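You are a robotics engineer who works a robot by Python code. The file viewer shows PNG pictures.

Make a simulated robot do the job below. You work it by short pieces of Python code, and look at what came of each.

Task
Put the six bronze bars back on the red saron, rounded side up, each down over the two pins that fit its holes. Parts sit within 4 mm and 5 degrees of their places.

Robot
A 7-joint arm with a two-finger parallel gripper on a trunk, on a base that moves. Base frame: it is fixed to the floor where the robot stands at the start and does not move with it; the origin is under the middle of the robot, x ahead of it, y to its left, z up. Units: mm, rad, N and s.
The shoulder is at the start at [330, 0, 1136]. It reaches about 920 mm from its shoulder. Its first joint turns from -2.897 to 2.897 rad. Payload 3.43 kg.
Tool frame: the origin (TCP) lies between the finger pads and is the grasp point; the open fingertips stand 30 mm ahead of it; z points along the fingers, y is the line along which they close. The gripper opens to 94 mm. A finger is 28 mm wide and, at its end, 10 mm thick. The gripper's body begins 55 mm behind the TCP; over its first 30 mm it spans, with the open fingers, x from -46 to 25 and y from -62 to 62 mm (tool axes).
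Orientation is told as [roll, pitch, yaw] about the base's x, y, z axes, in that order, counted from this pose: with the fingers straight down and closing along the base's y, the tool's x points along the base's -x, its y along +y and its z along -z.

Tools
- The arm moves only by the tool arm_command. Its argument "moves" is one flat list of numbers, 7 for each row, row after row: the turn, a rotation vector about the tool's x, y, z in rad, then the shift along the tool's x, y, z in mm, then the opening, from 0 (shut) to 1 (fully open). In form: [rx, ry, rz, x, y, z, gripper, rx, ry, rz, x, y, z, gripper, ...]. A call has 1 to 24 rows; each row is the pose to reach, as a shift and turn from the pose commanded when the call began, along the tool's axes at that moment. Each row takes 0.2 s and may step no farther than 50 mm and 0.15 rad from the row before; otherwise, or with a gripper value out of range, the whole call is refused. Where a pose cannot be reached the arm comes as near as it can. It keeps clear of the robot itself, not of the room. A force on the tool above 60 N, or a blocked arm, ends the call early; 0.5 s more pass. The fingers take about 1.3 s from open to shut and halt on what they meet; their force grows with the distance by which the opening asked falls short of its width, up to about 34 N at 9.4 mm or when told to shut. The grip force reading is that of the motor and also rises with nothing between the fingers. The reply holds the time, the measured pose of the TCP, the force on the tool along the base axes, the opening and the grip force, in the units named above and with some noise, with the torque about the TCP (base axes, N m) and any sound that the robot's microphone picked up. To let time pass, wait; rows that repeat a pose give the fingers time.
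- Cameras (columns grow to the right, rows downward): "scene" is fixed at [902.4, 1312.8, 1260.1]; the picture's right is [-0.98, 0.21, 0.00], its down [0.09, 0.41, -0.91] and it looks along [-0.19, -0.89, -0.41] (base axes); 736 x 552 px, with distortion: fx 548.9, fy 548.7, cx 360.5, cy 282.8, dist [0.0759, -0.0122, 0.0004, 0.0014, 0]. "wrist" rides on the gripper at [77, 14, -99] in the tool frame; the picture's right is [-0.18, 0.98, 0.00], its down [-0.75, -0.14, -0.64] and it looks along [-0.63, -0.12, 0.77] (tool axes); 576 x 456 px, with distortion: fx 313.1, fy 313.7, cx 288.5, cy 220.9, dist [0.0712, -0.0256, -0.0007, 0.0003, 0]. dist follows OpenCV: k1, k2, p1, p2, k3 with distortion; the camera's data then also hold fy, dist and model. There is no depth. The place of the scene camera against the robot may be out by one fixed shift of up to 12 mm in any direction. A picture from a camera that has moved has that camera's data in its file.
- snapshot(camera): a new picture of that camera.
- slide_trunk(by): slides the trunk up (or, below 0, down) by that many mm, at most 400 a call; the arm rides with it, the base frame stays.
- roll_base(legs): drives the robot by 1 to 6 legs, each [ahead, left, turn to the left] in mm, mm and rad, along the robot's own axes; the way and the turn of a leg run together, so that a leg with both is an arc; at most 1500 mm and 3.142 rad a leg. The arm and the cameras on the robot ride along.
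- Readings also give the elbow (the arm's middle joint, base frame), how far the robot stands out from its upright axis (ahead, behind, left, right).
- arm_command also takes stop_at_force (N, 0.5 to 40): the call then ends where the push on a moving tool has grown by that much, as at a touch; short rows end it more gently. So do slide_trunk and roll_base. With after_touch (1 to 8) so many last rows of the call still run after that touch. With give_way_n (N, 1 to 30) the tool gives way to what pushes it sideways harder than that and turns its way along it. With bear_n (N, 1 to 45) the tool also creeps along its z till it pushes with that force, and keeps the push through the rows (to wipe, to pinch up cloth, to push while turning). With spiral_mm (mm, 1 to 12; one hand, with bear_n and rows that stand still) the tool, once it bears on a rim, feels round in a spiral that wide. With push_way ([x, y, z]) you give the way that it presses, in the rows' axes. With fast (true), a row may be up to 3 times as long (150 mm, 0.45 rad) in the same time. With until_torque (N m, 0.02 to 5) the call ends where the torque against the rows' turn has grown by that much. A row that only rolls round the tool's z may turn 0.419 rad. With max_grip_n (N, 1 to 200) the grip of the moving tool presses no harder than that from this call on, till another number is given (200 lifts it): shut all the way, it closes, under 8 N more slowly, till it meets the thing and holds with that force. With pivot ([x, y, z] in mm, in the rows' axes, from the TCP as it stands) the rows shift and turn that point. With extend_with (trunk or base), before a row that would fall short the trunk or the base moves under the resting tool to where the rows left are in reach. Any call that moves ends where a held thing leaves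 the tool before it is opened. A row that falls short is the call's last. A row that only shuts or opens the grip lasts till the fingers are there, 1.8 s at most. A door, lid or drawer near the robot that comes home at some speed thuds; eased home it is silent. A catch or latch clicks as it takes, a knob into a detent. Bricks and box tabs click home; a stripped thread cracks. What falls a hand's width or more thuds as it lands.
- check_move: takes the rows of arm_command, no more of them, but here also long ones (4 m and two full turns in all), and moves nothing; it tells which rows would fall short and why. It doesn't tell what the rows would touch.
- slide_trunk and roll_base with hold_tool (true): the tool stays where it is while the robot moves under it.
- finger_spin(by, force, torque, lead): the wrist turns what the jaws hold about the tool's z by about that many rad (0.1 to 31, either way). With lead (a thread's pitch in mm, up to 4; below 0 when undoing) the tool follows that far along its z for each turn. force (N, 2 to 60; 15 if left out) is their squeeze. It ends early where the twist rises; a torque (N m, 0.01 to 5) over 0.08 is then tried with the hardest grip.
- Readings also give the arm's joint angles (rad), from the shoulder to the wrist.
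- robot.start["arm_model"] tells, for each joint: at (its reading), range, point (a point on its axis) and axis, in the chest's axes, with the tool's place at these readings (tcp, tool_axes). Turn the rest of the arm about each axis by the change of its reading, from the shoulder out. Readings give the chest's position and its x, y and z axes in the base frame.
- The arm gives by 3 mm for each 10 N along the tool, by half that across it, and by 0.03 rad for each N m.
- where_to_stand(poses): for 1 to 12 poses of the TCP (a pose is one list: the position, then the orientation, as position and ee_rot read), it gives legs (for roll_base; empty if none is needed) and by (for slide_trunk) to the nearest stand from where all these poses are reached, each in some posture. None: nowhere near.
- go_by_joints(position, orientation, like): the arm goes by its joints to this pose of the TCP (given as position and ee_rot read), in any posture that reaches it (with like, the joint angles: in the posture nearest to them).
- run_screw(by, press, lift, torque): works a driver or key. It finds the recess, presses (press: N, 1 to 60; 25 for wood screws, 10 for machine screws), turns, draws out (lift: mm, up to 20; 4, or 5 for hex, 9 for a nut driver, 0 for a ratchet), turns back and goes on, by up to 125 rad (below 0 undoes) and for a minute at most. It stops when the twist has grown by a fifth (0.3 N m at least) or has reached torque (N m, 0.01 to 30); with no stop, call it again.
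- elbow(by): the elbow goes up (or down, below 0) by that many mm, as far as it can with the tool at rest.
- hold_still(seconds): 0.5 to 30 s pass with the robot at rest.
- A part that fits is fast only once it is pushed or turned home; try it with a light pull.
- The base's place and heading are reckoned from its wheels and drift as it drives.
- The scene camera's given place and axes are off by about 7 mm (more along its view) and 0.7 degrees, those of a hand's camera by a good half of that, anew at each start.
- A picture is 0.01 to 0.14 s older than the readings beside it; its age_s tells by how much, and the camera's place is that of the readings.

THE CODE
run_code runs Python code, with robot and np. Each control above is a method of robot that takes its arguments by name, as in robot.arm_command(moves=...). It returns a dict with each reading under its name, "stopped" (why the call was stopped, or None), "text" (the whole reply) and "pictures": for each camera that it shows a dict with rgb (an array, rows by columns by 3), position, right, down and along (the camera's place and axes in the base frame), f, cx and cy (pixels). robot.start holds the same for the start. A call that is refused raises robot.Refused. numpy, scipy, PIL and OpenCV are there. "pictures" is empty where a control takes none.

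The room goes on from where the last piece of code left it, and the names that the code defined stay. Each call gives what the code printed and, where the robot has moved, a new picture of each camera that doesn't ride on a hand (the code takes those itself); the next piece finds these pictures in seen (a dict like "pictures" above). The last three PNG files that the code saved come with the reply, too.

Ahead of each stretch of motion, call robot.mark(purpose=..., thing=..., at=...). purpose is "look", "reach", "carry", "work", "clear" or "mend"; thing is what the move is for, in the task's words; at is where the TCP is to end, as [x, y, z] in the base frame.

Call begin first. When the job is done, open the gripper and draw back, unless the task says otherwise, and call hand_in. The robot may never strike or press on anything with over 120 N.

Request:
begin()

```text
The code runs in /workdir/runs/start0.
time_s: 0.0
position: [207.5, 486.7, 1021.3]
ee_rot: [0.0, 0.0, 0.0]
wrist_force: [-0.3, 0.1, -0.1]
wrist_torque: [-0.04, 0.01, 0.05]
opening: 94.0
gripper_force: 0.1
joint angles: [-2.553, 1.421, 1.134, 1.543, -1.393, -1.997, 1.084]
elbow: [45.8, 233.4, 1098.2]
trunk travel left (down, up): [-331.0, 279.0]
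robot x, y, heading: [1.9, 0.3, 0.005]
stands out: [552.0, 450.0, 571.0, 290.0]
chest position: [329.9, 0.0, 1136.3]
chest axes: [[1.0, 0.0, 0.0], [0.0, 1.0, -0.0002], [0.0, 0.0002, 1.0]]
at 0 s; pictures: scene
```

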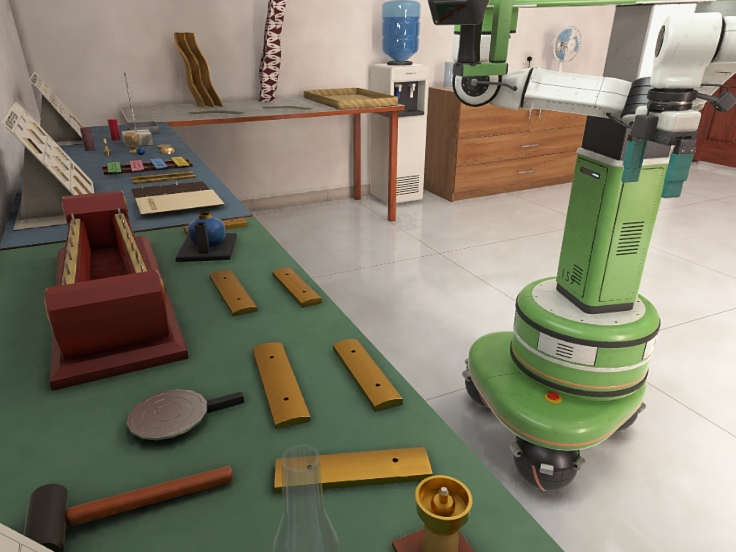

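```python
from PIL import Image
import cv2, json
s=robot.start
for k,v in s.items():
    if k!='pictures': print(k, v)
for c,p in s['pictures'].items():
    print(c,{k:v for k,v in p.items() if k!='rgb'})
r=robot.snapshot(camera='wrist')
print(r['text'])
p=r['pictures']['wrist']; print({k:v for k,v in p.items() if k!='rgb'})
Image.fromarray(p['rgb']).save('w0.png')
im=Image.fromarray(s['pictures']['scene']['rgb']); im.resize((1472,1104),Image.LANCZOS).save('s0.png')
```

```text
stopped None
text time_s: 0.0
position: [207.5, 486.7, 1021.3]
ee_rot: [0.0, 0.0, 0.0]
wrist_force: [-0.3, 0.1, -0.1]
wrist_torque: [-0.04, 0.01, 0.05]
opening: 94.0
gripper_force: 0.1
joint angles: [-2.553, 1.421, 1.134, 1.543, -1.393, -1.997, 1.084]
elbow: [45.8, 233.4, 1098.2]
trunk travel left (down, up): [-331.0, 279.0]
robot x, y, heading: [1.9, 0.3, 0.005]
stands out: [552.0, 450.0, 571.0, 290.0]
chest position: [329.9, 0.0, 1136.3]
chest axes: [[1.0, 0.0, 0.0], [0.0, 1.0, -0.0002], [0.0, 0.0002, 1.0]]
time_s 0.0
position [207.5, 486.7, 1021.3]
ee_rot [0.0, 0.0, 0.0]
wrist_force [-0.3, 0.1, -0.1]
wrist_torque [-0.04, 0.01, 0.05]
opening 94.0
gripper_force 0.1
joint angles [-2.553, 1.421, 1.134, 1.543, -1.393, -1.997, 1.084]
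elbow [45.8, 233.4, 1098.2]
trunk travel left (down, up) [-331.0, 279.0]
robot x, y, heading [1.9, 0.3, 0.005]
stands out [552.0, 450.0, 571.0, 290.0]
chest position [329.9, 0.0, 1136.3]
chest axes [[1.0, 0.0, 0.0], [0.0, 1.0, -0.0002], [0.0, 0.0002, 1.0]]
arm_model {'at': [-2.55429, 1.42052, 1.13446, 1.54217, -1.39242, -1.99701, 1.08333], 'range': [[-2.86234, 2.86234], [-1.15192, 2.16421], [-2.56563, 2.56563], [0.03491, 2.56563], [-2.86234, 2.86234], [-2.00713, 2.00713], [-3.00197, 3.00197]], 'point': [[0.0, -0.2, 100.2], [0.0, -0.2, 0.2], [-91.6, 60.8, -16.4], [-288.5, 232.7, -39.6], [-275.0, 337.2, -2.2], [-122.6, 487.0, 90.3], [-122.6, 487.0, 20.3]], 'axis': [[0.0, 0.0002, -1.0], [0.5541, 0.8324, 0.0001], [-0.823, 0.5479, -0.1497], [0.3472, 0.2767, -0.8961], [0.4258, 0.8048, 0.4135], [0.8839, -0.4677, 0.0], [0.0, 0.0, -1.0]], 'slides': [False, False, False, False, False, False, False], 'tcp': [-122.6, 487.0, -114.7], 'tool_axes': [[-1.0, -0.0008, 0.0], [-0.0008, 1.0, 0.0], [0.0, 0.0, -1.0]]}
scene {'position': array([ 902.4, 1312.8, 1260.1]), 'right': array([-0.9785,  0.2064,  0.    ]), 'down': array([ 0.0856,  0.4057, -0.91  ]), 'along': array([-0.1879, -0.8904, -0.4146]), 'f': 548.9, 'cx': 360.5, 'cy': 282.8, 'fy': 548.7, 'dist': array([ 0.0759, -0.0122,  0.0004,  0.0014,  0.    ]), 'model': 'radial', 'age_s': 0.132}
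wrist {'position': array([ 129.4,  502.5, 1119.2]), 'right': array([1.827e-01, 9.831e-01, 9.000e-04]), 'down': array([ 0.7541, -0.1407,  0.6416]), 'along': array([ 0.6308, -0.1166, -0.7672]), 'f': 313.1, 'cx': 288.5, 'cy': 220.9, 'fy': 313.7, 'dist': array([ 0.0712, -0.0256, -0.0007,  0.0003,  0.    ]), 'model': 'radial', 'age_s': 0.097}
taken
{'position': array([ 129.4,  502.5, 1119.2]), 'right': array([1.827e-01, 9.831e-01, 9.000e-04]), 'down': array([ 0.7541, -0.1407,  0.6416]), 'along': array([ 0.6308, -0.1166, -0.7672]), 'f': 313.1, 'cx': 288.5, 'cy': 220.9, 'fy': 313.7, 'dist': array([ 0.0712, -0.0256, -0.0007,  0.0003,  0.    ]), 'model': 'radial', 'age_s': 0.097}
at 0 s; pictures: w0.png, s0.png
```

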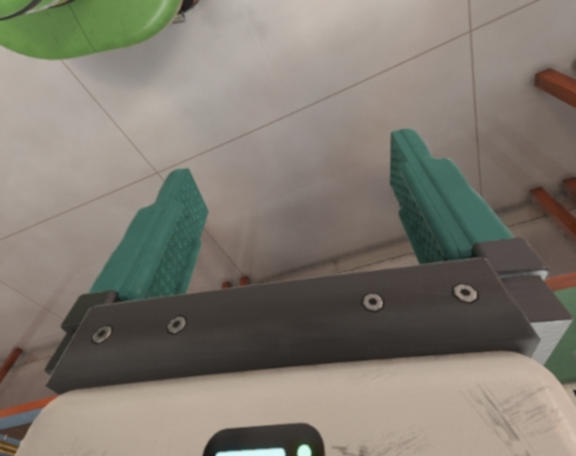

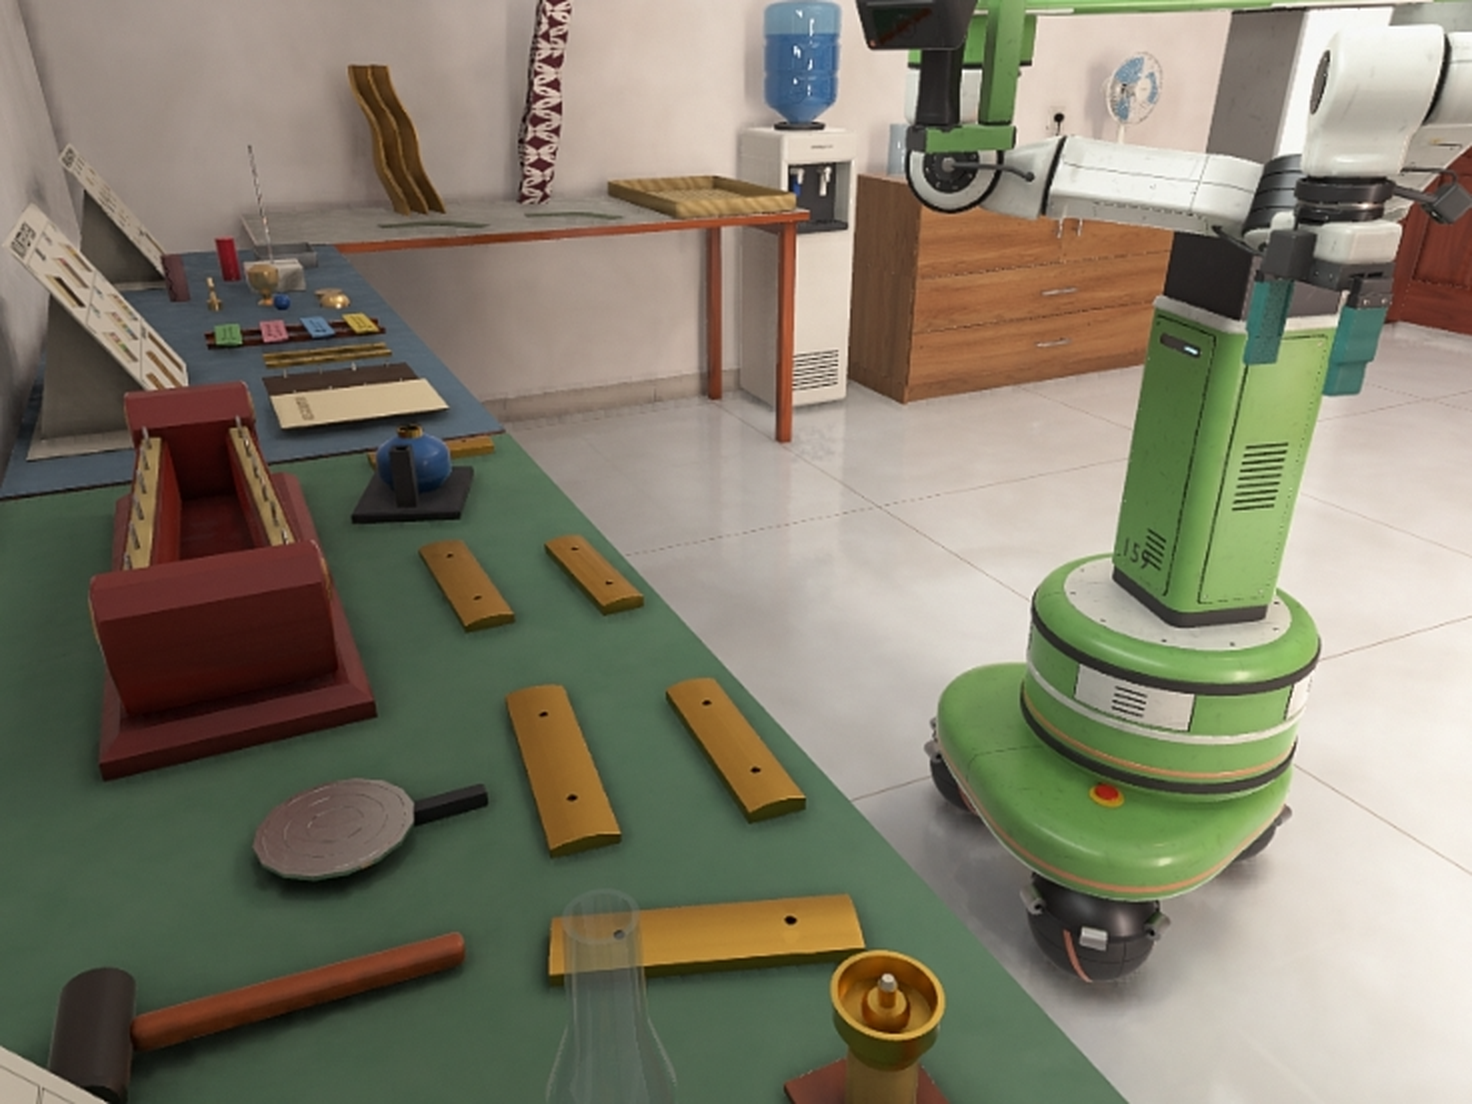

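```python
def K_of(p): return np.array([[p['f'],0,p['cx']],[0,p['fy'],p['cy']],[0,0,1.]])
def Rcam(p):
    R=np.stack([p['right'],p['down'],p['along']],1)
    U,_,Vt=np.linalg.svd(R); return U@Vt
def ray(p,uv):
    n=cv2.undistortPoints(np.array(uv,float).reshape(-1,1,2),K_of(p),np.array(p['dist'])).reshape(-1,2)
    d=np.c_[n,np.ones(len(n))]@Rcam(p).T
    return d/np.linalg.norm(d,axis=1,keepdims=True)
def onz(p,uv,z):
    d=ray(p,uv); o=np.array(p['position'])
    return o+d*((z-o[2])/d[:,2:3])
def proj(p,X):
    X=np.array(X,float).reshape(-1,3)
    c=(X-p['position'])@Rcam(p)
    return cv2.projectPoints(c,np.zeros(3),np.zeros(3),K_of(p),np.array(p['dist']))[0].reshape(-1,2)
def snap(cam,n=4):
    ps=[robot.snapshot(camera=cam)['pictures'][cam] for _ in range(n)]
    p=dict(ps[-1]); p['rgb']=np.mean([q['rgb'].astype(float) for q in ps],0).round().astype(np.uint8)
    for k in ['position','right','down','along']: p[k]=np.mean([q[k] for q in ps],0)
    return p
def crop(p,box,sc,name,grid=None):
    x0,y0,x1,y1=box
    a=cv2.resize(p['rgb'][y0:y1,x0:x1],None,fx=sc,fy=sc,interpolation=cv2.INTER_CUBIC).copy()
    if grid:
        for x in range((x0//grid+1)*grid,x1,grid):
            X=int((x-x0+.5)*sc); cv2.line(a,(X,0),(X,8),(255,255,0),1); cv2.putText(a,str(x),(X-10,20),0,.4,(255,255,0),1)
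        for y in range((y0//grid+1)*grid,y1,grid):
            Y=int((y-y0+.5)*sc); cv2.line(a,(0,Y),(8,Y),(255,255,0),1); cv2.putText(a,str(y),(10,Y+4),0,.4,(255,255,0),1)
    Image.fromarray(a).save(name)
S0=snap('scene',8)
crop(S0,(30,180,270,400),5,'c1.png',20)
crop(S0,(190,250,480,510),4,'c2.png',20)
crop(S0,(0,60,140,240),6,'c3.png',20)
np.set_printoptions(precision=1,suppress=True)
for z in (700,750,800,850):
    print(z, onz(S0,[(252,216),(562,551),(52,388),(188,357),(64,197)],z))
```

```text
700 [[ 892.4 -492.3  700. ]
 [ 574.4  900.8  700. ]
 [1253.   424.5  700. ]
 [1036.9  373.1  700. ]
 [1548.8 -849.8  700. ]]
750 [[ 893.3 -331.1  750. ]
 [ 603.6  937.5  750. ]
 [1221.7  503.8  750. ]
 [1024.9  457.   750. ]
 [1491.1 -656.7  750. ]]
800 [[ 894.2 -170.   800. ]
 [ 632.9  974.3  800. ]
 [1190.4  583.1  800. ]
 [1012.9  540.9  800. ]
 [1433.4 -463.7  800. ]]
850 [[ 895.1   -8.9  850. ]
 [ 662.2 1011.1  850. ]
 [1159.1  662.4  850. ]
 [1000.9  624.8  850. ]
 [1375.7 -270.6  850. ]]
at 0 s; pictures: c1.png, c2.png, c3.png
```

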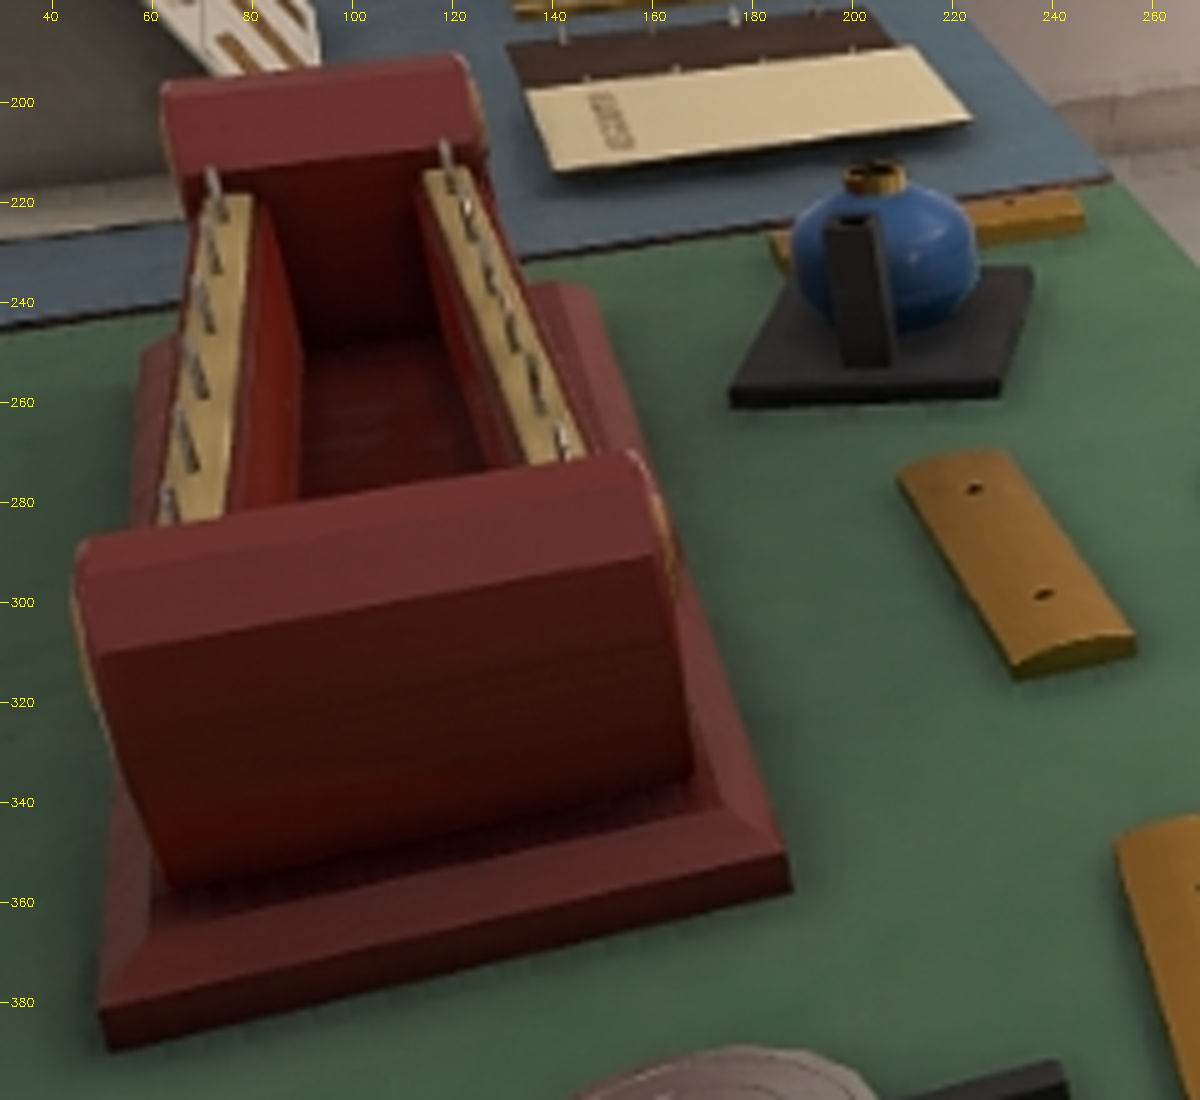

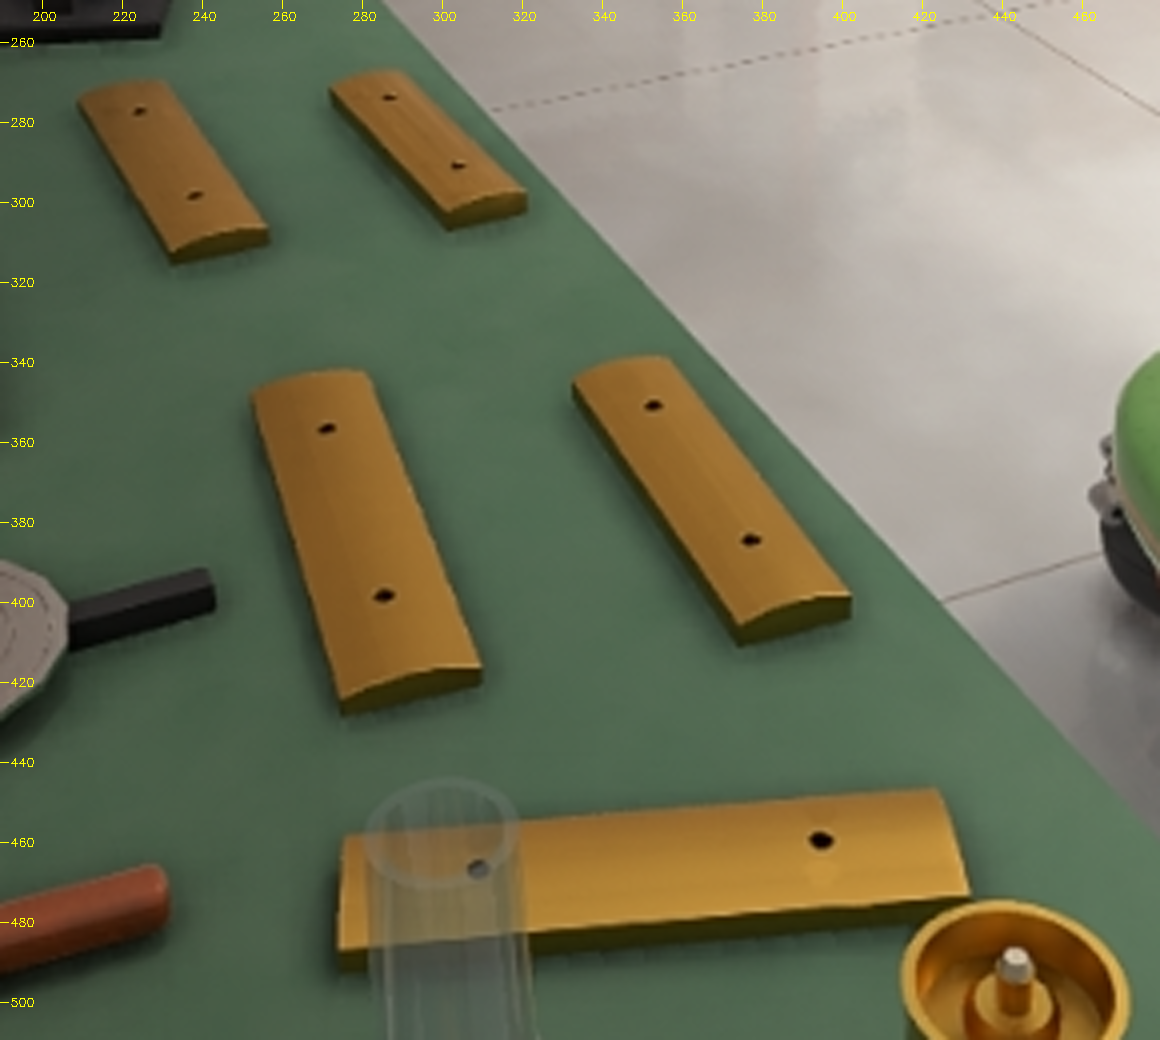

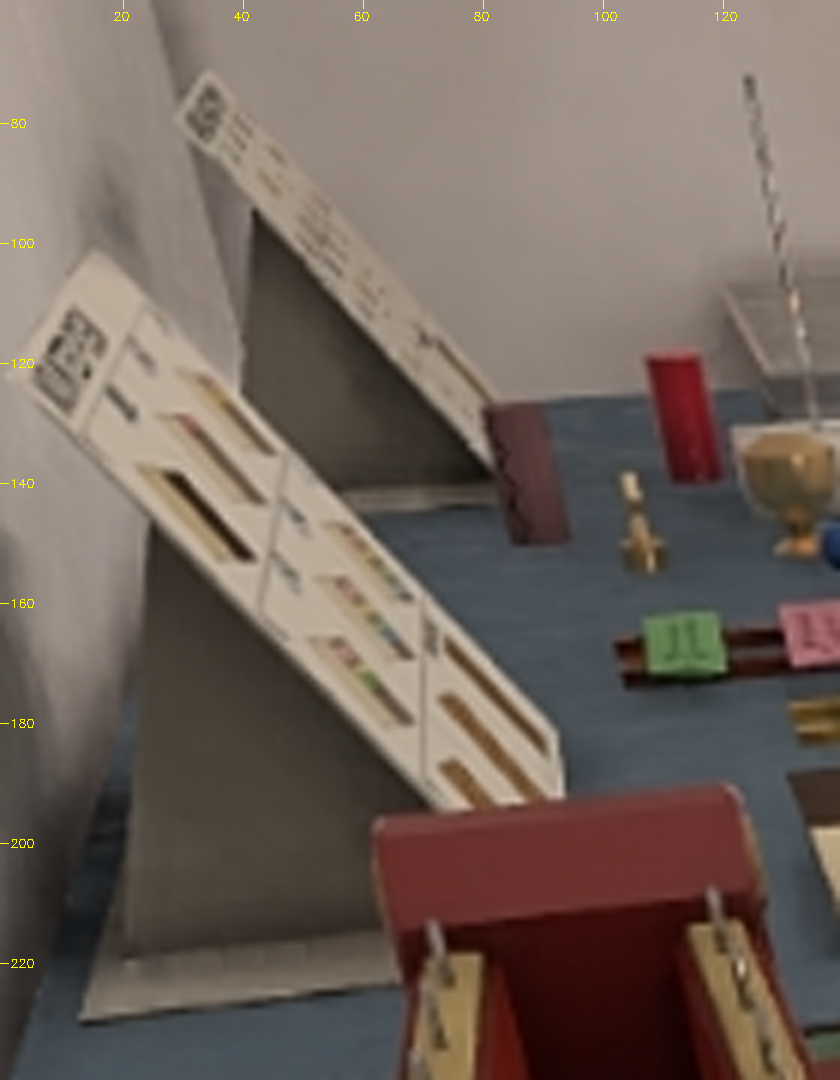

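```python
W0=snap('wrist',8)
crop(W0,(476,40,576,456),3,'c1.png',20)
crop(W0,(516,250,576,340),10,'c2.png',10)
crop(W0,(0,340,100,456),8,'c3.png',10)
```

```text
at 0 s; pictures: c1.png, c2.png, c3.png
```

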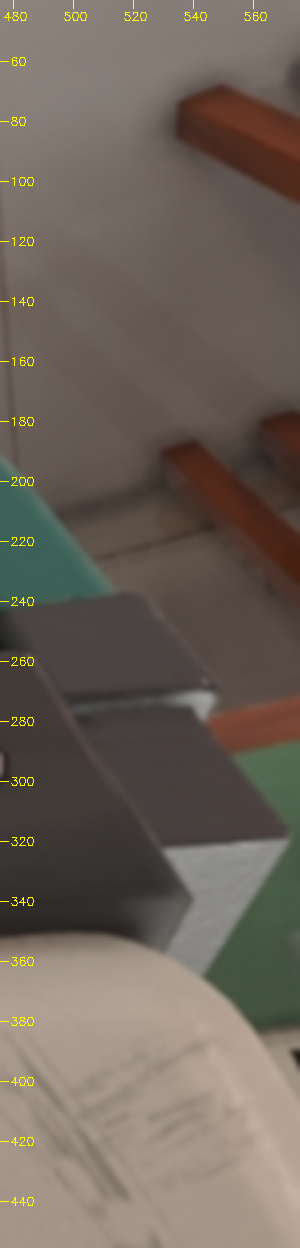

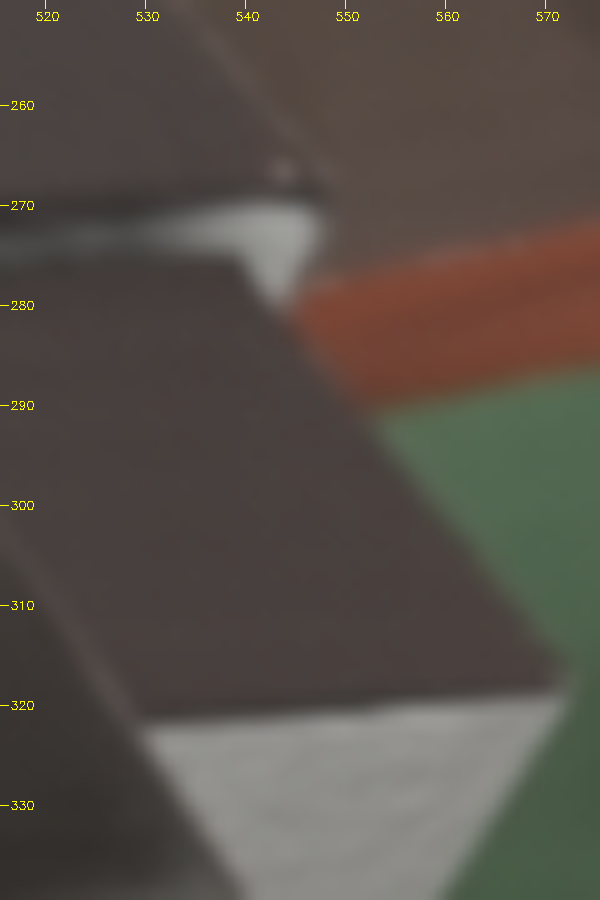

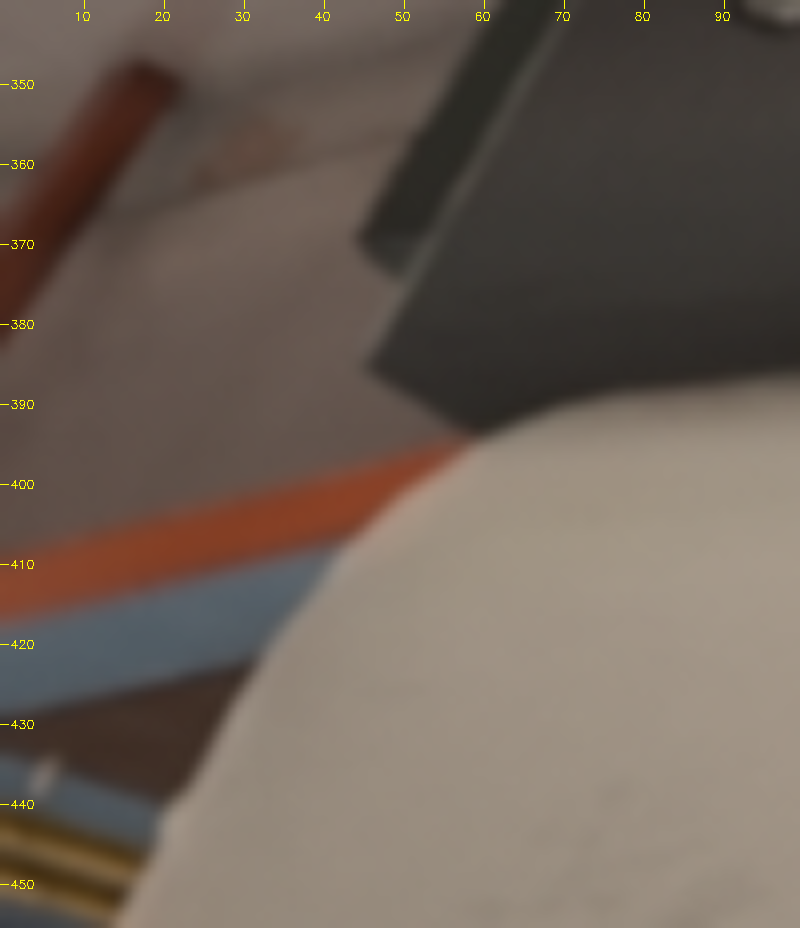

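```python
for z in (700,725,750,775,800,825):
    a=onz(S0,[(285,250),(480,461)],z); b=onz(W0,[(554,291),(575,286),(1,417),(42,407.5)],z)
    d=(a[1]-a[0])[:2]; d/=np.linalg.norm(d); n=np.array([d[1],-d[0]])
    print(z, np.degrees(np.arctan2(n[1],n[0])), (b[:,:2]-a[0,:2])@n, b[:,:2].ravel())
def topview(p,z,xr,yr,res,name=None,grid=50):
    xs=np.arange(xr[1],xr[0],-res); ys=np.arange(yr[1],yr[0],-res)
    X,Y=np.meshgrid(xs,ys,indexing='ij')
    P=np.stack([X,Y,np.full_like(X,z,dtype=float)],-1).reshape(-1,3)
    c=(P-p['position'])@Rcam(p)
    x=c[:,0]/c[:,2]; y=c[:,1]/c[:,2]; r2=x*x+y*y; k1,k2,p1,p2,k3=p['dist']
    f=1+k1*r2+k2*r2*r2
    u=(x*f+2*p1*x*y+p2*(r2+2*x*x))*p['f']+p['cx']; v=(y*f+p1*(r2+2*y*y)+2*p2*x*y)*p['fy']+p['cy']
    bad=(c[:,2]<=0)|(r2>2.2); u[bad]=-10
    a=cv2.remap(p['rgb'],u.reshape(X.shape).astype(np.float32),v.reshape(X.shape).astype(np.float32),cv2.INTER_CUBIC)
    if name:
        b=a.copy()
        for x in range(int(np.ceil(xr[0]/grid))*grid,int(xr[1]),grid):
            r=int((xr[1]-x)/res); cv2.line(b,(0,r),(10,r),(255,255,0),1); cv2.putText(b,str(x),(12,r+4),0,.4,(255,255,0),1)
        for y in range(int(np.ceil(yr[0]/grid))*grid,int(yr[1]),grid):
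            r=int((yr[1]-y)/res); cv2.line(b,(r,0),(r,10),(255,255,0),1); cv2.putText(b,str(y),(r-12,22),0,.4,(255,255,0),1)
        Image.fromarray(b).save(name)
    return a
topview(S0,760,(550,1450),(-400,1100),1.1,'c1.png',100);
```

```text
700 12.721416205963203 [189.4 186.8 204.4 204.3] [ 758.7  940.4  748.3  974.9 1135.  -658.4 1094.5 -479.8]
725 12.721416205963203 [128.7 126.2 142.8 142.6] [ 721.2  914.3  711.4  946.7 1075.  -589.2 1037.  -421.2]
750 12.72141620596321 [68.  65.7 81.1 81. ] [ 683.7  888.2  674.4  918.6 1015.  -519.9  979.4 -362.6]
775 12.721416205963209 [ 7.2  5.1 19.5 19.4] [ 646.1  862.1  637.5  890.4  955.1 -450.7  921.9 -304. ]
800 12.721416205963203 [-53.5 -55.5 -42.1 -42.2] [ 608.6  836.   600.6  862.2  895.1 -381.5  864.3 -245.4]
825 12.721416205963205 [-114.2 -116.1 -103.7 -103.8] [ 571.1  809.9  563.7  834.   835.1 -312.2  806.7 -186.9]
at 0 s; pictures: c1.png
```

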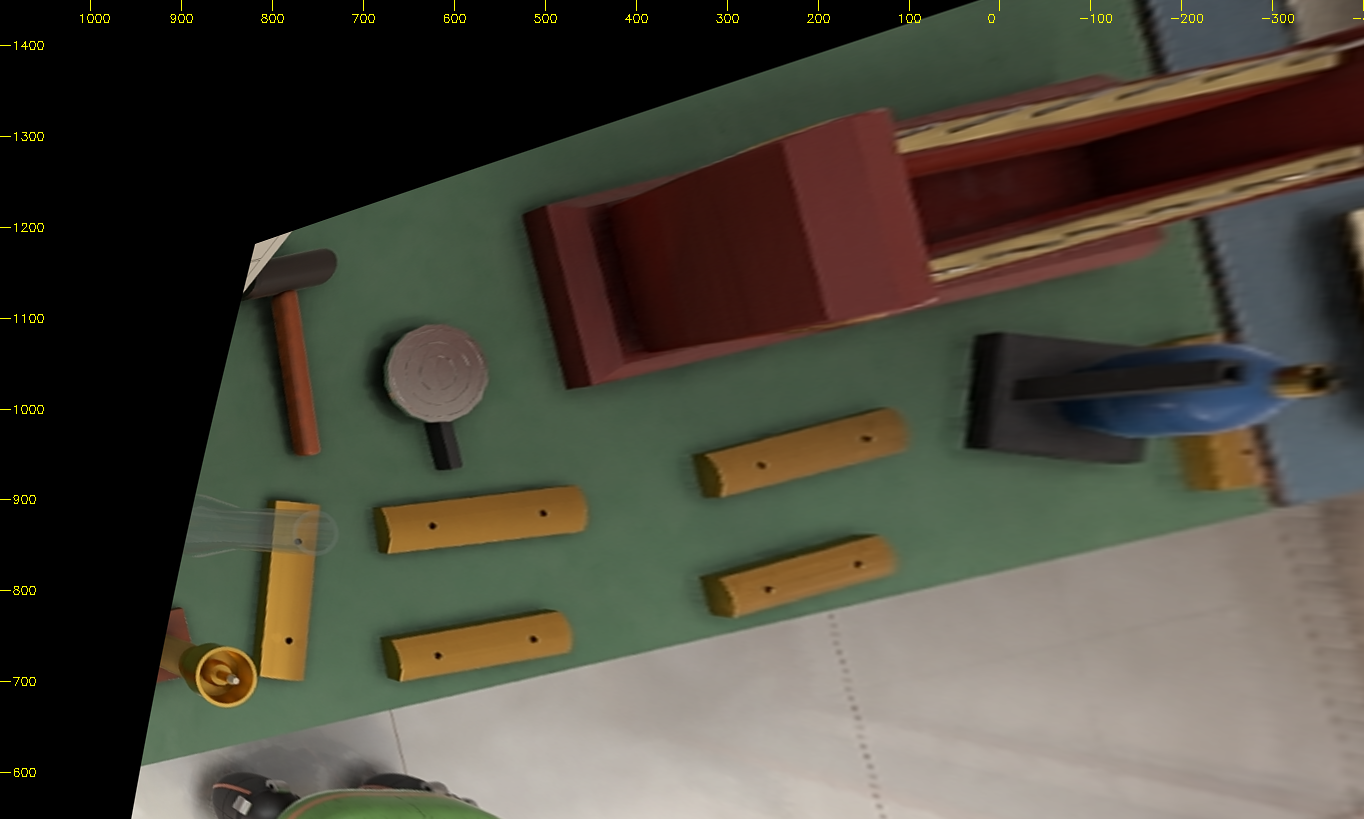

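```python
ZT=778
holes_px={'A':[(308.9,466.6),(394.7,459.4)],'B':[(271.2,356.6),(285.6,398.4)],'C':[(352.9,350.8),(377.3,384.5)],'D':[(224.4,277.2),(238.2,298.3)],'E':[(286.9,273.8),(303.9,290.8)]}
for k,v in holes_px.items():
    P=onz(S0,v,ZT+12); d=P[1]-P[0]
    print(k,P.mean(0),np.linalg.norm(d),np.degrees(np.arctan2(d[1],d[0])))
print('F',onz(S0,[(231.5,220)],ZT+12),onz(S0,[(246.5,225.5),(186,233.5)],ZT))
print('saron base',onz(S0,[(51.5,390),(188,357.5)],ZT),onz(S0,[(58,250),(148,237)],ZT+15))
L=[(74,223.5),(73,234),(72,246),(70.5,259),(68.7,274)]; R=[(120.5,218),(124.5,227.5),(128.5,238),(133,250),(138,262.5)]
for z in (860,880,900):
    print(z,onz(S0,L,z),onz(S0,R,z))
print('pot',onz(S0,[(176,261),(229.5,258.5)],ZT),onz(S0,[(236,233)],ZT+10))
print('edge',onz(S0,[(252,216),(562,551)],ZT))
print('legs',onz(W0,[(535,80),(550,68),(530,190),(562,180),(227,285),(244,280),(17,348)],0))
print('base',onz(S0,[(547,487),(480,402),(632,428)],0), onz(S0,[(468,360),(560,447),(640,400),(490,335)],200))
print(robot.where_to_stand(poses=[[1150,100,920,0,0,0.22],[1100,450,920,0,0,0.22],[810,800,800,0,0,0],[980,-150,800,0,0,0.1]]))
```

```text
A [806.4 809.2 790. ] 103.02326310287529 174.73906949118143
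B [880.4 608.4 790. ] 115.39441758314211 96.58109355415829
C [748.  610.6 790. ] 100.40957209056806 99.66476317569297
D [950.2 270.7 790. ] 112.36910608779331 104.10600876358811
E [821.1 271.4 790. ] 95.96033605833394 105.60110393336191
F [[ 949.9 -176.6  790. ]] [[ 911.2 -157.2  778. ]
 [1066.6 -121.4  778. ]]
saron base [[1203.5  553.4  778. ]
 [1018.1  505.5  778. ]] [[1337.3  -13.9  793. ]
 [1150.5  -67.8  793. ]]
860 [[1286.1    4.9  860. ]
 [1270.6   80.2  860. ]
 [1254.4  157.6  860. ]
 [1239.5  232.1  860. ]
 [1224.3  308.3  860. ]] [[1193.7  -18.9  860. ]
 [1173.2   55.   860. ]
 [1153.5  128.9  860. ]
 [1133.4  204.9  860. ]
 [1114.   275.9  860. ]]
880 [[1266.9   70.2  880. ]
 [1252.2  141.8  880. ]
 [1236.8  215.3  880. ]
 [1222.6  286.1  880. ]
 [1208.2  358.6  880. ]] [[1179.1   47.6  880. ]
 [1159.7  117.9  880. ]
 [1140.9  188.1  880. ]
 [1121.8  260.2  880. ]
 [1103.4  327.7  880. ]]
900 [[1247.7  135.6  900. ]
 [1233.8  203.5  900. ]
 [1219.2  273.1  900. ]
 [1205.8  340.2  900. ]
 [1192.1  408.8  900. ]] [[1164.6  114.2  900. ]
 [1146.1  180.8  900. ]
 [1128.4  247.3  900. ]
 [1110.3  315.6  900. ]
 [1092.8  379.5  900. ]]
pot [[1074.7   71.1  778. ]
 [ 955.3   80.1  778. ]] [[938.7 -70.6 788. ]]
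edge [[ 893.8 -240.9  778. ]
 [ 620.   958.1  778. ]]
legs [[  605.7  1240.6     0. ]
 [  575.9  1275.3     0. ]
 [ 1070.4  1356.      0. ]
 [ 1041.8  1464.4     0. ]
 [ 1444.8   -90.4     0. ]
 [ 1421.2    14.1     0. ]
 [ 1799.3 -1639.      0. ]]
base [[  88.3  176.4    0. ]
 [ 117.  -251.9    0. ]
 [-335.3  -17.1    0. ]] [[ 185.6 -239.   200. ]
 [ 106.8  229.4  200. ]
 [-249.3   80.1  200. ]
 [  35.9 -388.7  200. ]]
{'stopped': None, 'text': 'legs: [[300.0, 300.0, 0.0]]\nby: 0.0', 'legs': [[300.0, 300.0, 0.0]], 'by': 0.0, 'pictures': {}}
at 0 s; pictures: scene
```

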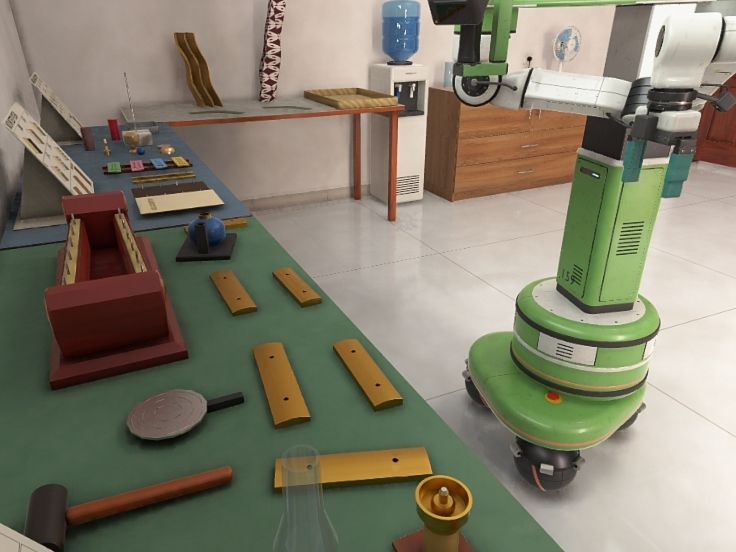

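```python
from scipy.spatial.transform import Rotation as Rot, Slerp
R0=np.diag([-1.,1,-1])
def Rof(rpy): return Rot.from_euler('xyz',rpy).as_matrix()@R0
def Ryaw(deg): return Rof([0,0,np.radians(deg)])
def rows_from(p0,Ra,poses):
    out=[]
    for p,Rb,g in poses:
        out+=list(Rot.from_matrix(Ra.T@Rb).as_rotvec())+list(Ra.T@(np.array(p,float)-p0))+[g]
    return [float(x) for x in out]
def virt(stand,poses):
    x,y,h,dz=stand; Rz=Rot.from_euler('z',-h).as_matrix()
    return [(Rz@(np.array(p,float)-[x,y,dz]),Rz@Ryaw(a),1) for p,a in poses]
slots=[(1135,420),(1152,350),(1169,280),(1186,210),(1202,140),(1219,70)]
p0=np.array(robot.start['position'])
for stand in [(300,170,0.22,100),(300,170,0.22,0)]:
  for sg in (0,-180):
    seq=[((748,610,980),100+sg),((748,610,810),100+sg),((748,610,980),100+sg),((*slots[3],1000),13.5),((*slots[3],915),13.5),((821,271,980),105+sg),((821,271,810),105+sg),((*slots[5],915),13.5),((990,-160,810),13),((*slots[0],915),13.5),((806,809,810),-5)]
    try: print(stand,sg,robot.check_move(moves=rows_from(p0,R0,virt(stand,seq)))['text'])
    except robot.Refused as e: print(stand,sg,e)
```

```text
(300, 170, 0.22, 100) 0 would fall short: row 6 (row 6: joint 4, 7 at its end (1 is at the shoulder); short by 5.0 mm and 0.017 rad; another posture of the arm reaches the last pose; with extend_with the robot looks for a place from which the rows are in reach)
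(300, 170, 0.22, 100) -180 would fall short: row 6 (row 6: joint 4 at its end (1 is at the shoulder); short by 6.0 mm and 0.017 rad; another posture of the arm reaches the last pose; with extend_with the robot looks for a place from which the rows are in reach)
(300, 170, 0.22, 0) 0 would fall short: row 6, 7 (row 6: the arm would meet the robot's body; short by 24.0 mm and 0.105 rad; another posture of the arm reaches the last pose; with extend_with the robot looks for a place from which the rows are in reach)
(300, 170, 0.22, 0) -180 would fall short: row 7 (row 7: joint 4, 6 at its end (1 is at the shoulder); short by 171.0 mm and 0.017 rad; another posture of the arm reaches the last pose; with extend_with the robot looks for a place from which the rows are in reach)
at 0 s; pictures: scene
```

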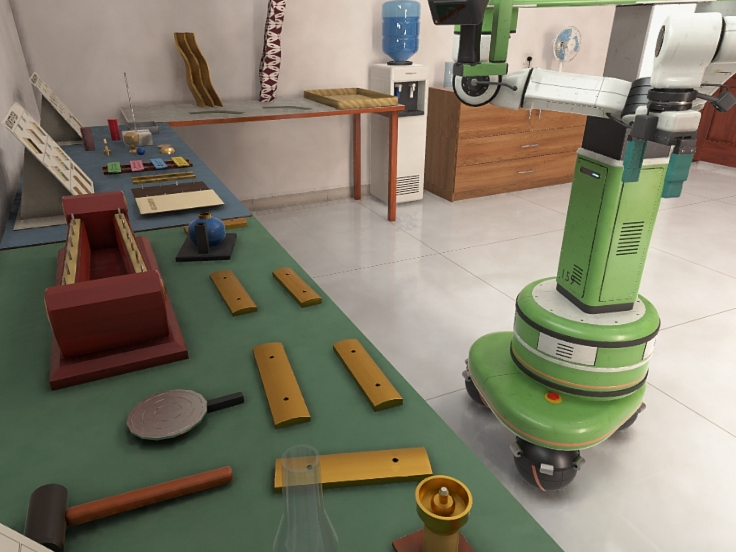

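```python
nn=np.array([np.cos(.22),np.sin(.22)]); tt=np.array([-nn[1],nn[0]])
for n_,t_,dz in [(300,100,100),(285,100,100),(300,110,130),(290,110,70)]:
  stand=(*(nn*n_+tt*t_),0.22,dz)
  for sg in (0,-180):
    for seq in ([((748,610,950),100+sg),((748,610,810),100+sg),((*slots[3],1000),13.5),((*slots[3],915),13.5),((821,271,930),105+sg),((821,271,810),105+sg),((821,271,960),105+sg),((*slots[5],915),13.5),((990,-160,810),13)],
       [((880,608,950),96+sg),((880,608,810),96+sg),((*slots[0],915),13.5),((806,809,810),-5),((*slots[2],915),13.5),((950,270,810),104+sg)]):
      try: print(n_,t_,dz,sg,robot.check_move(moves=rows_from(p0,R0,virt(stand,seq)))['text'][:160])
      except robot.Refused as e: print(stand,sg,e)
AM=robot.start['arm_model']
def fk(q):
    T=np.eye(4); pts=[]
    for i in range(7):
        a=np.array(AM['axis'][i]); a/=np.linalg.norm(a); pt=np.array(AM['point'][i])
        pts.append(T[:3,:3]@pt+T[:3,3])
        R=Rot.from_rotvec(a*(q[i]-AM['at'][i])).as_matrix(); M=np.eye(4); M[:3,:3]=R; M[:3,3]=pt-R@pt; T=T@M
    return T[:3,:3]@AM['tcp']+T[:3,3], T[:3,:3]@np.array(AM['tool_axes']).T, np.array(pts)
for q4 in (0.035,0.3,0.6,1,2.565):
    q=list(AM['at']); q[3]=q4; print(q4,np.linalg.norm(fk(q)[2][5]))
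crop(S0,(400,0,736,230),3,'c1.png',20)
```

```text
300 100 100 0 every row is in reach
300 100 100 0 every row is in reach
300 100 100 -180 every row is in reach
300 100 100 -180 every row is in reach
285 100 100 0 every row is in reach
285 100 100 0 every row is in reach
285 100 100 -180 every row is in reach
285 100 100 -180 every row is in reach
300 110 130 0 every row is in reach
300 110 130 0 every row is in reach
300 110 130 -180 every row is in reach
300 110 130 -180 every row is in reach
290 110 70 0 every row is in reach
290 110 70 0 every row is in reach
290 110 70 -180 every row is in reach
290 110 70 -180 every row is in reach
0.035 702.881935739886
0.3 696.1242713530746
0.6 673.8226527046955
1 620.7961718437755
2.565 211.3610817085951
at 0 s; pictures: scene, c1.png
```

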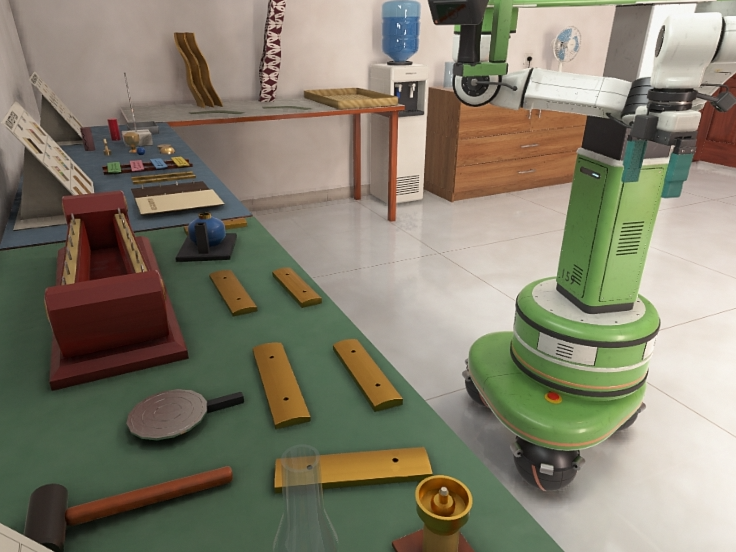

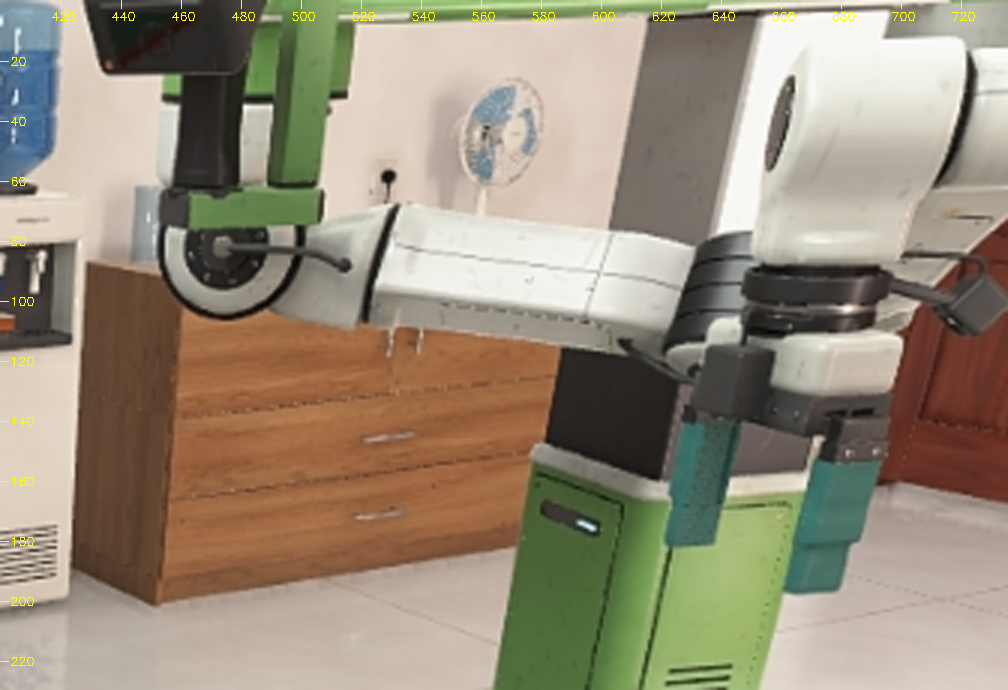

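```python
goal=nn*300+tt*100; th=0.22-0.005
V=np.array([[np.sin(th),-(1-np.cos(th))],[1-np.cos(th),np.sin(th)]])/th
d=Rot.from_euler('z',-0.005).as_matrix()[:2,:2]@(goal-[1.9,0.3])
al=np.linalg.solve(V,d); print(al)
tcp_end=goal+Rot.from_euler('z',th).as_matrix()[:2,:2]@(p0[:2]-[1.9,.3])
robot.mark(purpose='reach',thing='bronze bars on the table',at=[float(tcp_end[0]),float(tcp_end[1]),1121.])
r=robot.roll_base(legs=[[float(al[0]),float(al[1]),th]]); print(r['text'])
r=robot.slide_trunk(by=100); print(r['text'])
last=r
W1=snap('wrist',4); Image.fromarray(W1['rgb']).save('w.png')
print({k:v for k,v in r.items() if k not in('pictures','text')})
```

```text
[286.2 131.8]
time_s: 2.4
position: [367.8, 683.2, 1021.3]
ee_rot: [-0.001, 0.002, 0.223]
wrist_force: [-0.2, 0.6, -0.2]
wrist_torque: [0.03, 0.0, 0.0]
opening: 94.0
gripper_force: 0.1
joint angles: [-2.553, 1.421, 1.134, 1.541, -1.393, -1.997, 1.084]
elbow: [261.5, 400.3, 1097.0]
trunk travel left (down, up): [-331.0, 279.0]
robot x, y, heading: [272.3, 161.6, 0.223]
stands out: [552.0, 450.0, 571.0, 346.0]
chest position: [594.8, 235.3, 1135.5]
chest axes: [[0.9755, 0.2201, 0.0], [-0.2201, 0.9755, -0.0003], [-0.0001, 0.0003, 1.0]]
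time_s: 4.3
position: [367.6, 683.4, 1120.4]
ee_rot: [-0.001, 0.001, 0.221]
wrist_force: [-0.3, 0.3, -0.2]
wrist_torque: [0.0, 0.01, 0.02]
opening: 94.0
gripper_force: 0.1
joint angles: [-2.553, 1.424, 1.134, 1.539, -1.395, -1.997, 1.084]
elbow: [259.9, 399.5, 1199.0]
trunk travel left (down, up): [-431.0, 179.0]
robot x, y, heading: [272.1, 161.4, 0.223]
stands out: [552.0, 450.0, 571.0, 346.0]
chest position: [594.8, 236.1, 1232.6]
chest axes: [[0.9756, 0.2198, 0.0], [-0.2198, 0.9756, -0.0001], [0.0, 0.0001, 1.0]]
{'stopped': None, 'time_s': 4.3, 'position': [367.6, 683.4, 1120.4], 'ee_rot': [-0.001, 0.001, 0.221], 'wrist_force': [-0.3, 0.3, -0.2], 'wrist_torque': [0.0, 0.01, 0.02], 'opening': 94.0, 'gripper_force': 0.1, 'joint angles': [-2.553, 1.424, 1.134, 1.539, -1.395, -1.997, 1.084], 'elbow': [259.9, 399.5, 1199.0], 'trunk travel left (down, up)': [-431.0, 179.0], 'robot x, y, heading': [272.1, 161.4, 0.223], 'stands out': [552.0, 450.0, 571.0, 346.0], 'chest position': [594.8, 236.1, 1232.6], 'chest axes': [[0.9756, 0.2198, 0.0], [-0.2198, 0.9756, -0.0001], [0.0, 0.0001, 1.0]]}
at 4 s; pictures: scene, w.png
```

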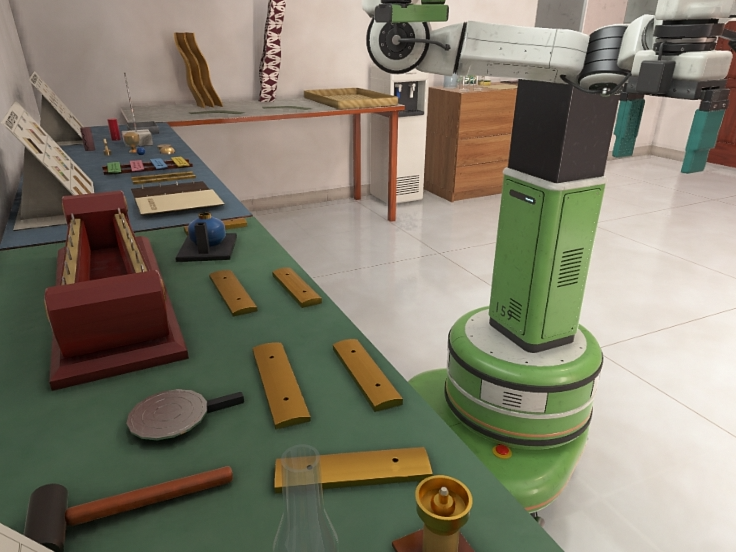

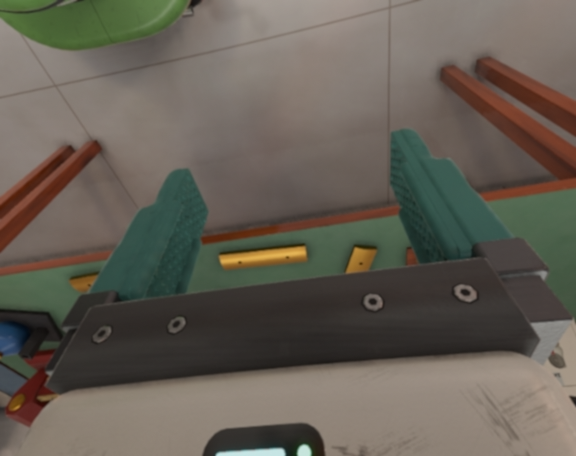

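```python
from scipy.interpolate import CubicSpline, PchipInterpolator
CMD={'p':np.array(last['position'],float),'R':Rof([0,0,0.222]),'g':1.0}
LOG=[]
def send(poses,**kw):
    global last
    r=robot.arm_command(moves=rows_from(CMD['p'],CMD['R'],poses),**kw)
    last=r
    if r['stopped']:
        print('STOPPED',r['stopped'])
        CMD.update(p=np.array(r['position'],float),R=Rof(r['ee_rot']),g=poses[-1][2])
    else:
        CMD.update(p=np.array(poses[-1][0],float),R=poses[-1][1],g=poses[-1][2])
    LOG.append((dict(CMD),{k:v for k,v in r.items() if k!='pictures'}))
    return r
def brief(r=None):
    r=r or last
    e=Rot.from_matrix(Rof(r['ee_rot'])@CMD['R'].T).as_rotvec()
    print('t',r['time_s'],'pos',r['position'],'rot',r['ee_rot'],'err',np.round(np.array(r['position'])-CMD['p'],2).tolist(),np.round(e,4).tolist(),'F',r['wrist_force'],'T',r['wrist_torque'],'open',r['opening'],r['gripper_force'],'q',r['joint angles'],'elb',r['elbow'],'chest',r['chest position'])
def path(ctrl,Rend,g=None,vmax=45,wmax=0.135,rspan=(0,1),gspan=(0,1),nmin=3):
    """Bezier from the commanded pose over ctrl points; eased"""
    P=np.array([CMD['p']]+[np.array(c,float) for c in ctrl]); u=np.linspace(0,1,400)
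    from scipy.special import comb
    n=len(P)-1; B=sum(comb(n,i)*(u**i*(1-u)**(n-i))[:,None]*P[i] for i in range(n+1))
    s=np.r_[0,np.cumsum(np.linalg.norm(np.diff(B,axis=0),axis=1))]; L=max(s[-1],1e-6); f=s/L if s[-1]>1e-3 else u
    rv=Rot.from_matrix(Rend@CMD['R'].T).as_rotvec()
    x=np.clip((f-rspan[0])/(rspan[1]-rspan[0]),0,1); fr=x if rspan==(0,1) else 0.5*x+0.5*(3*x*x-2*x**3)
    cost=np.r_[0,np.cumsum(np.maximum(np.diff(s)/vmax,np.diff(fr)*np.linalg.norm(rv)/wmax)+1e-9)]
    N=max(nmin,int(np.ceil(cost[-1]+2)))
    w=np.ones(N); w[0]=w[-1]=1/3; 
    if N>3: w[1]=w[-2]=2/3
    cs=np.cumsum(w)/w.sum()*cost[-1]
    g0=CMD['g']; g=g0 if g is None else g; out=[]
    for i,c in enumerate(cs):
        p=np.array([np.interp(c,cost,B[:,k]) for k in range(3)])
        out.append((p,Rot.from_rotvec(rv*np.interp(c,cost,fr)).as_matrix()@CMD['R'],g if np.interp(c,cost,f)>=gspan[0] else g0))
    return out
PICS={}
def look(name,n=6,sc=2):
    p=snap('wrist',n); p['tcp']=np.array(last['position']); p['rot']=np.array(last['ee_rot']); p['open']=last['opening']; p['cmd']=dict(CMD); p['q']=last['joint angles']
    PICS[name]=p; crop(p,(0,0,576,456),sc,'w_'+name+'.png',50); return p
PICS['W1']=W1
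ps=path([(620,650,1090),(748,610,960)],Ryaw(-80.3))
print(len(ps),robot.check_move(moves=rows_from(CMD['p'],CMD['R'],ps))['text'])
robot.mark(purpose='reach',thing='bronze bar',at=[748,610,810])
send(ps); brief(); look('C1');
```

```text
15 every row is in reach
t 7.7 pos [747.5, 609.1, 960.8] rot [0.0, -0.001, -1.399] err [-0.5, -0.9, 0.8] [-0.001, -0.0002, 0.0025] F [0.4, 0.0, -0.1] T [-0.07, -0.02, 0.02] open 94.0 0.1 q [-1.944, 1.388, 1.618, 1.922, -1.384, -1.59, 1.641] elb [424.1, 559.5, 1168.1] chest [594.5, 233.6, 1235.8]
at 8 s; pictures: scene, w_C1.png
```

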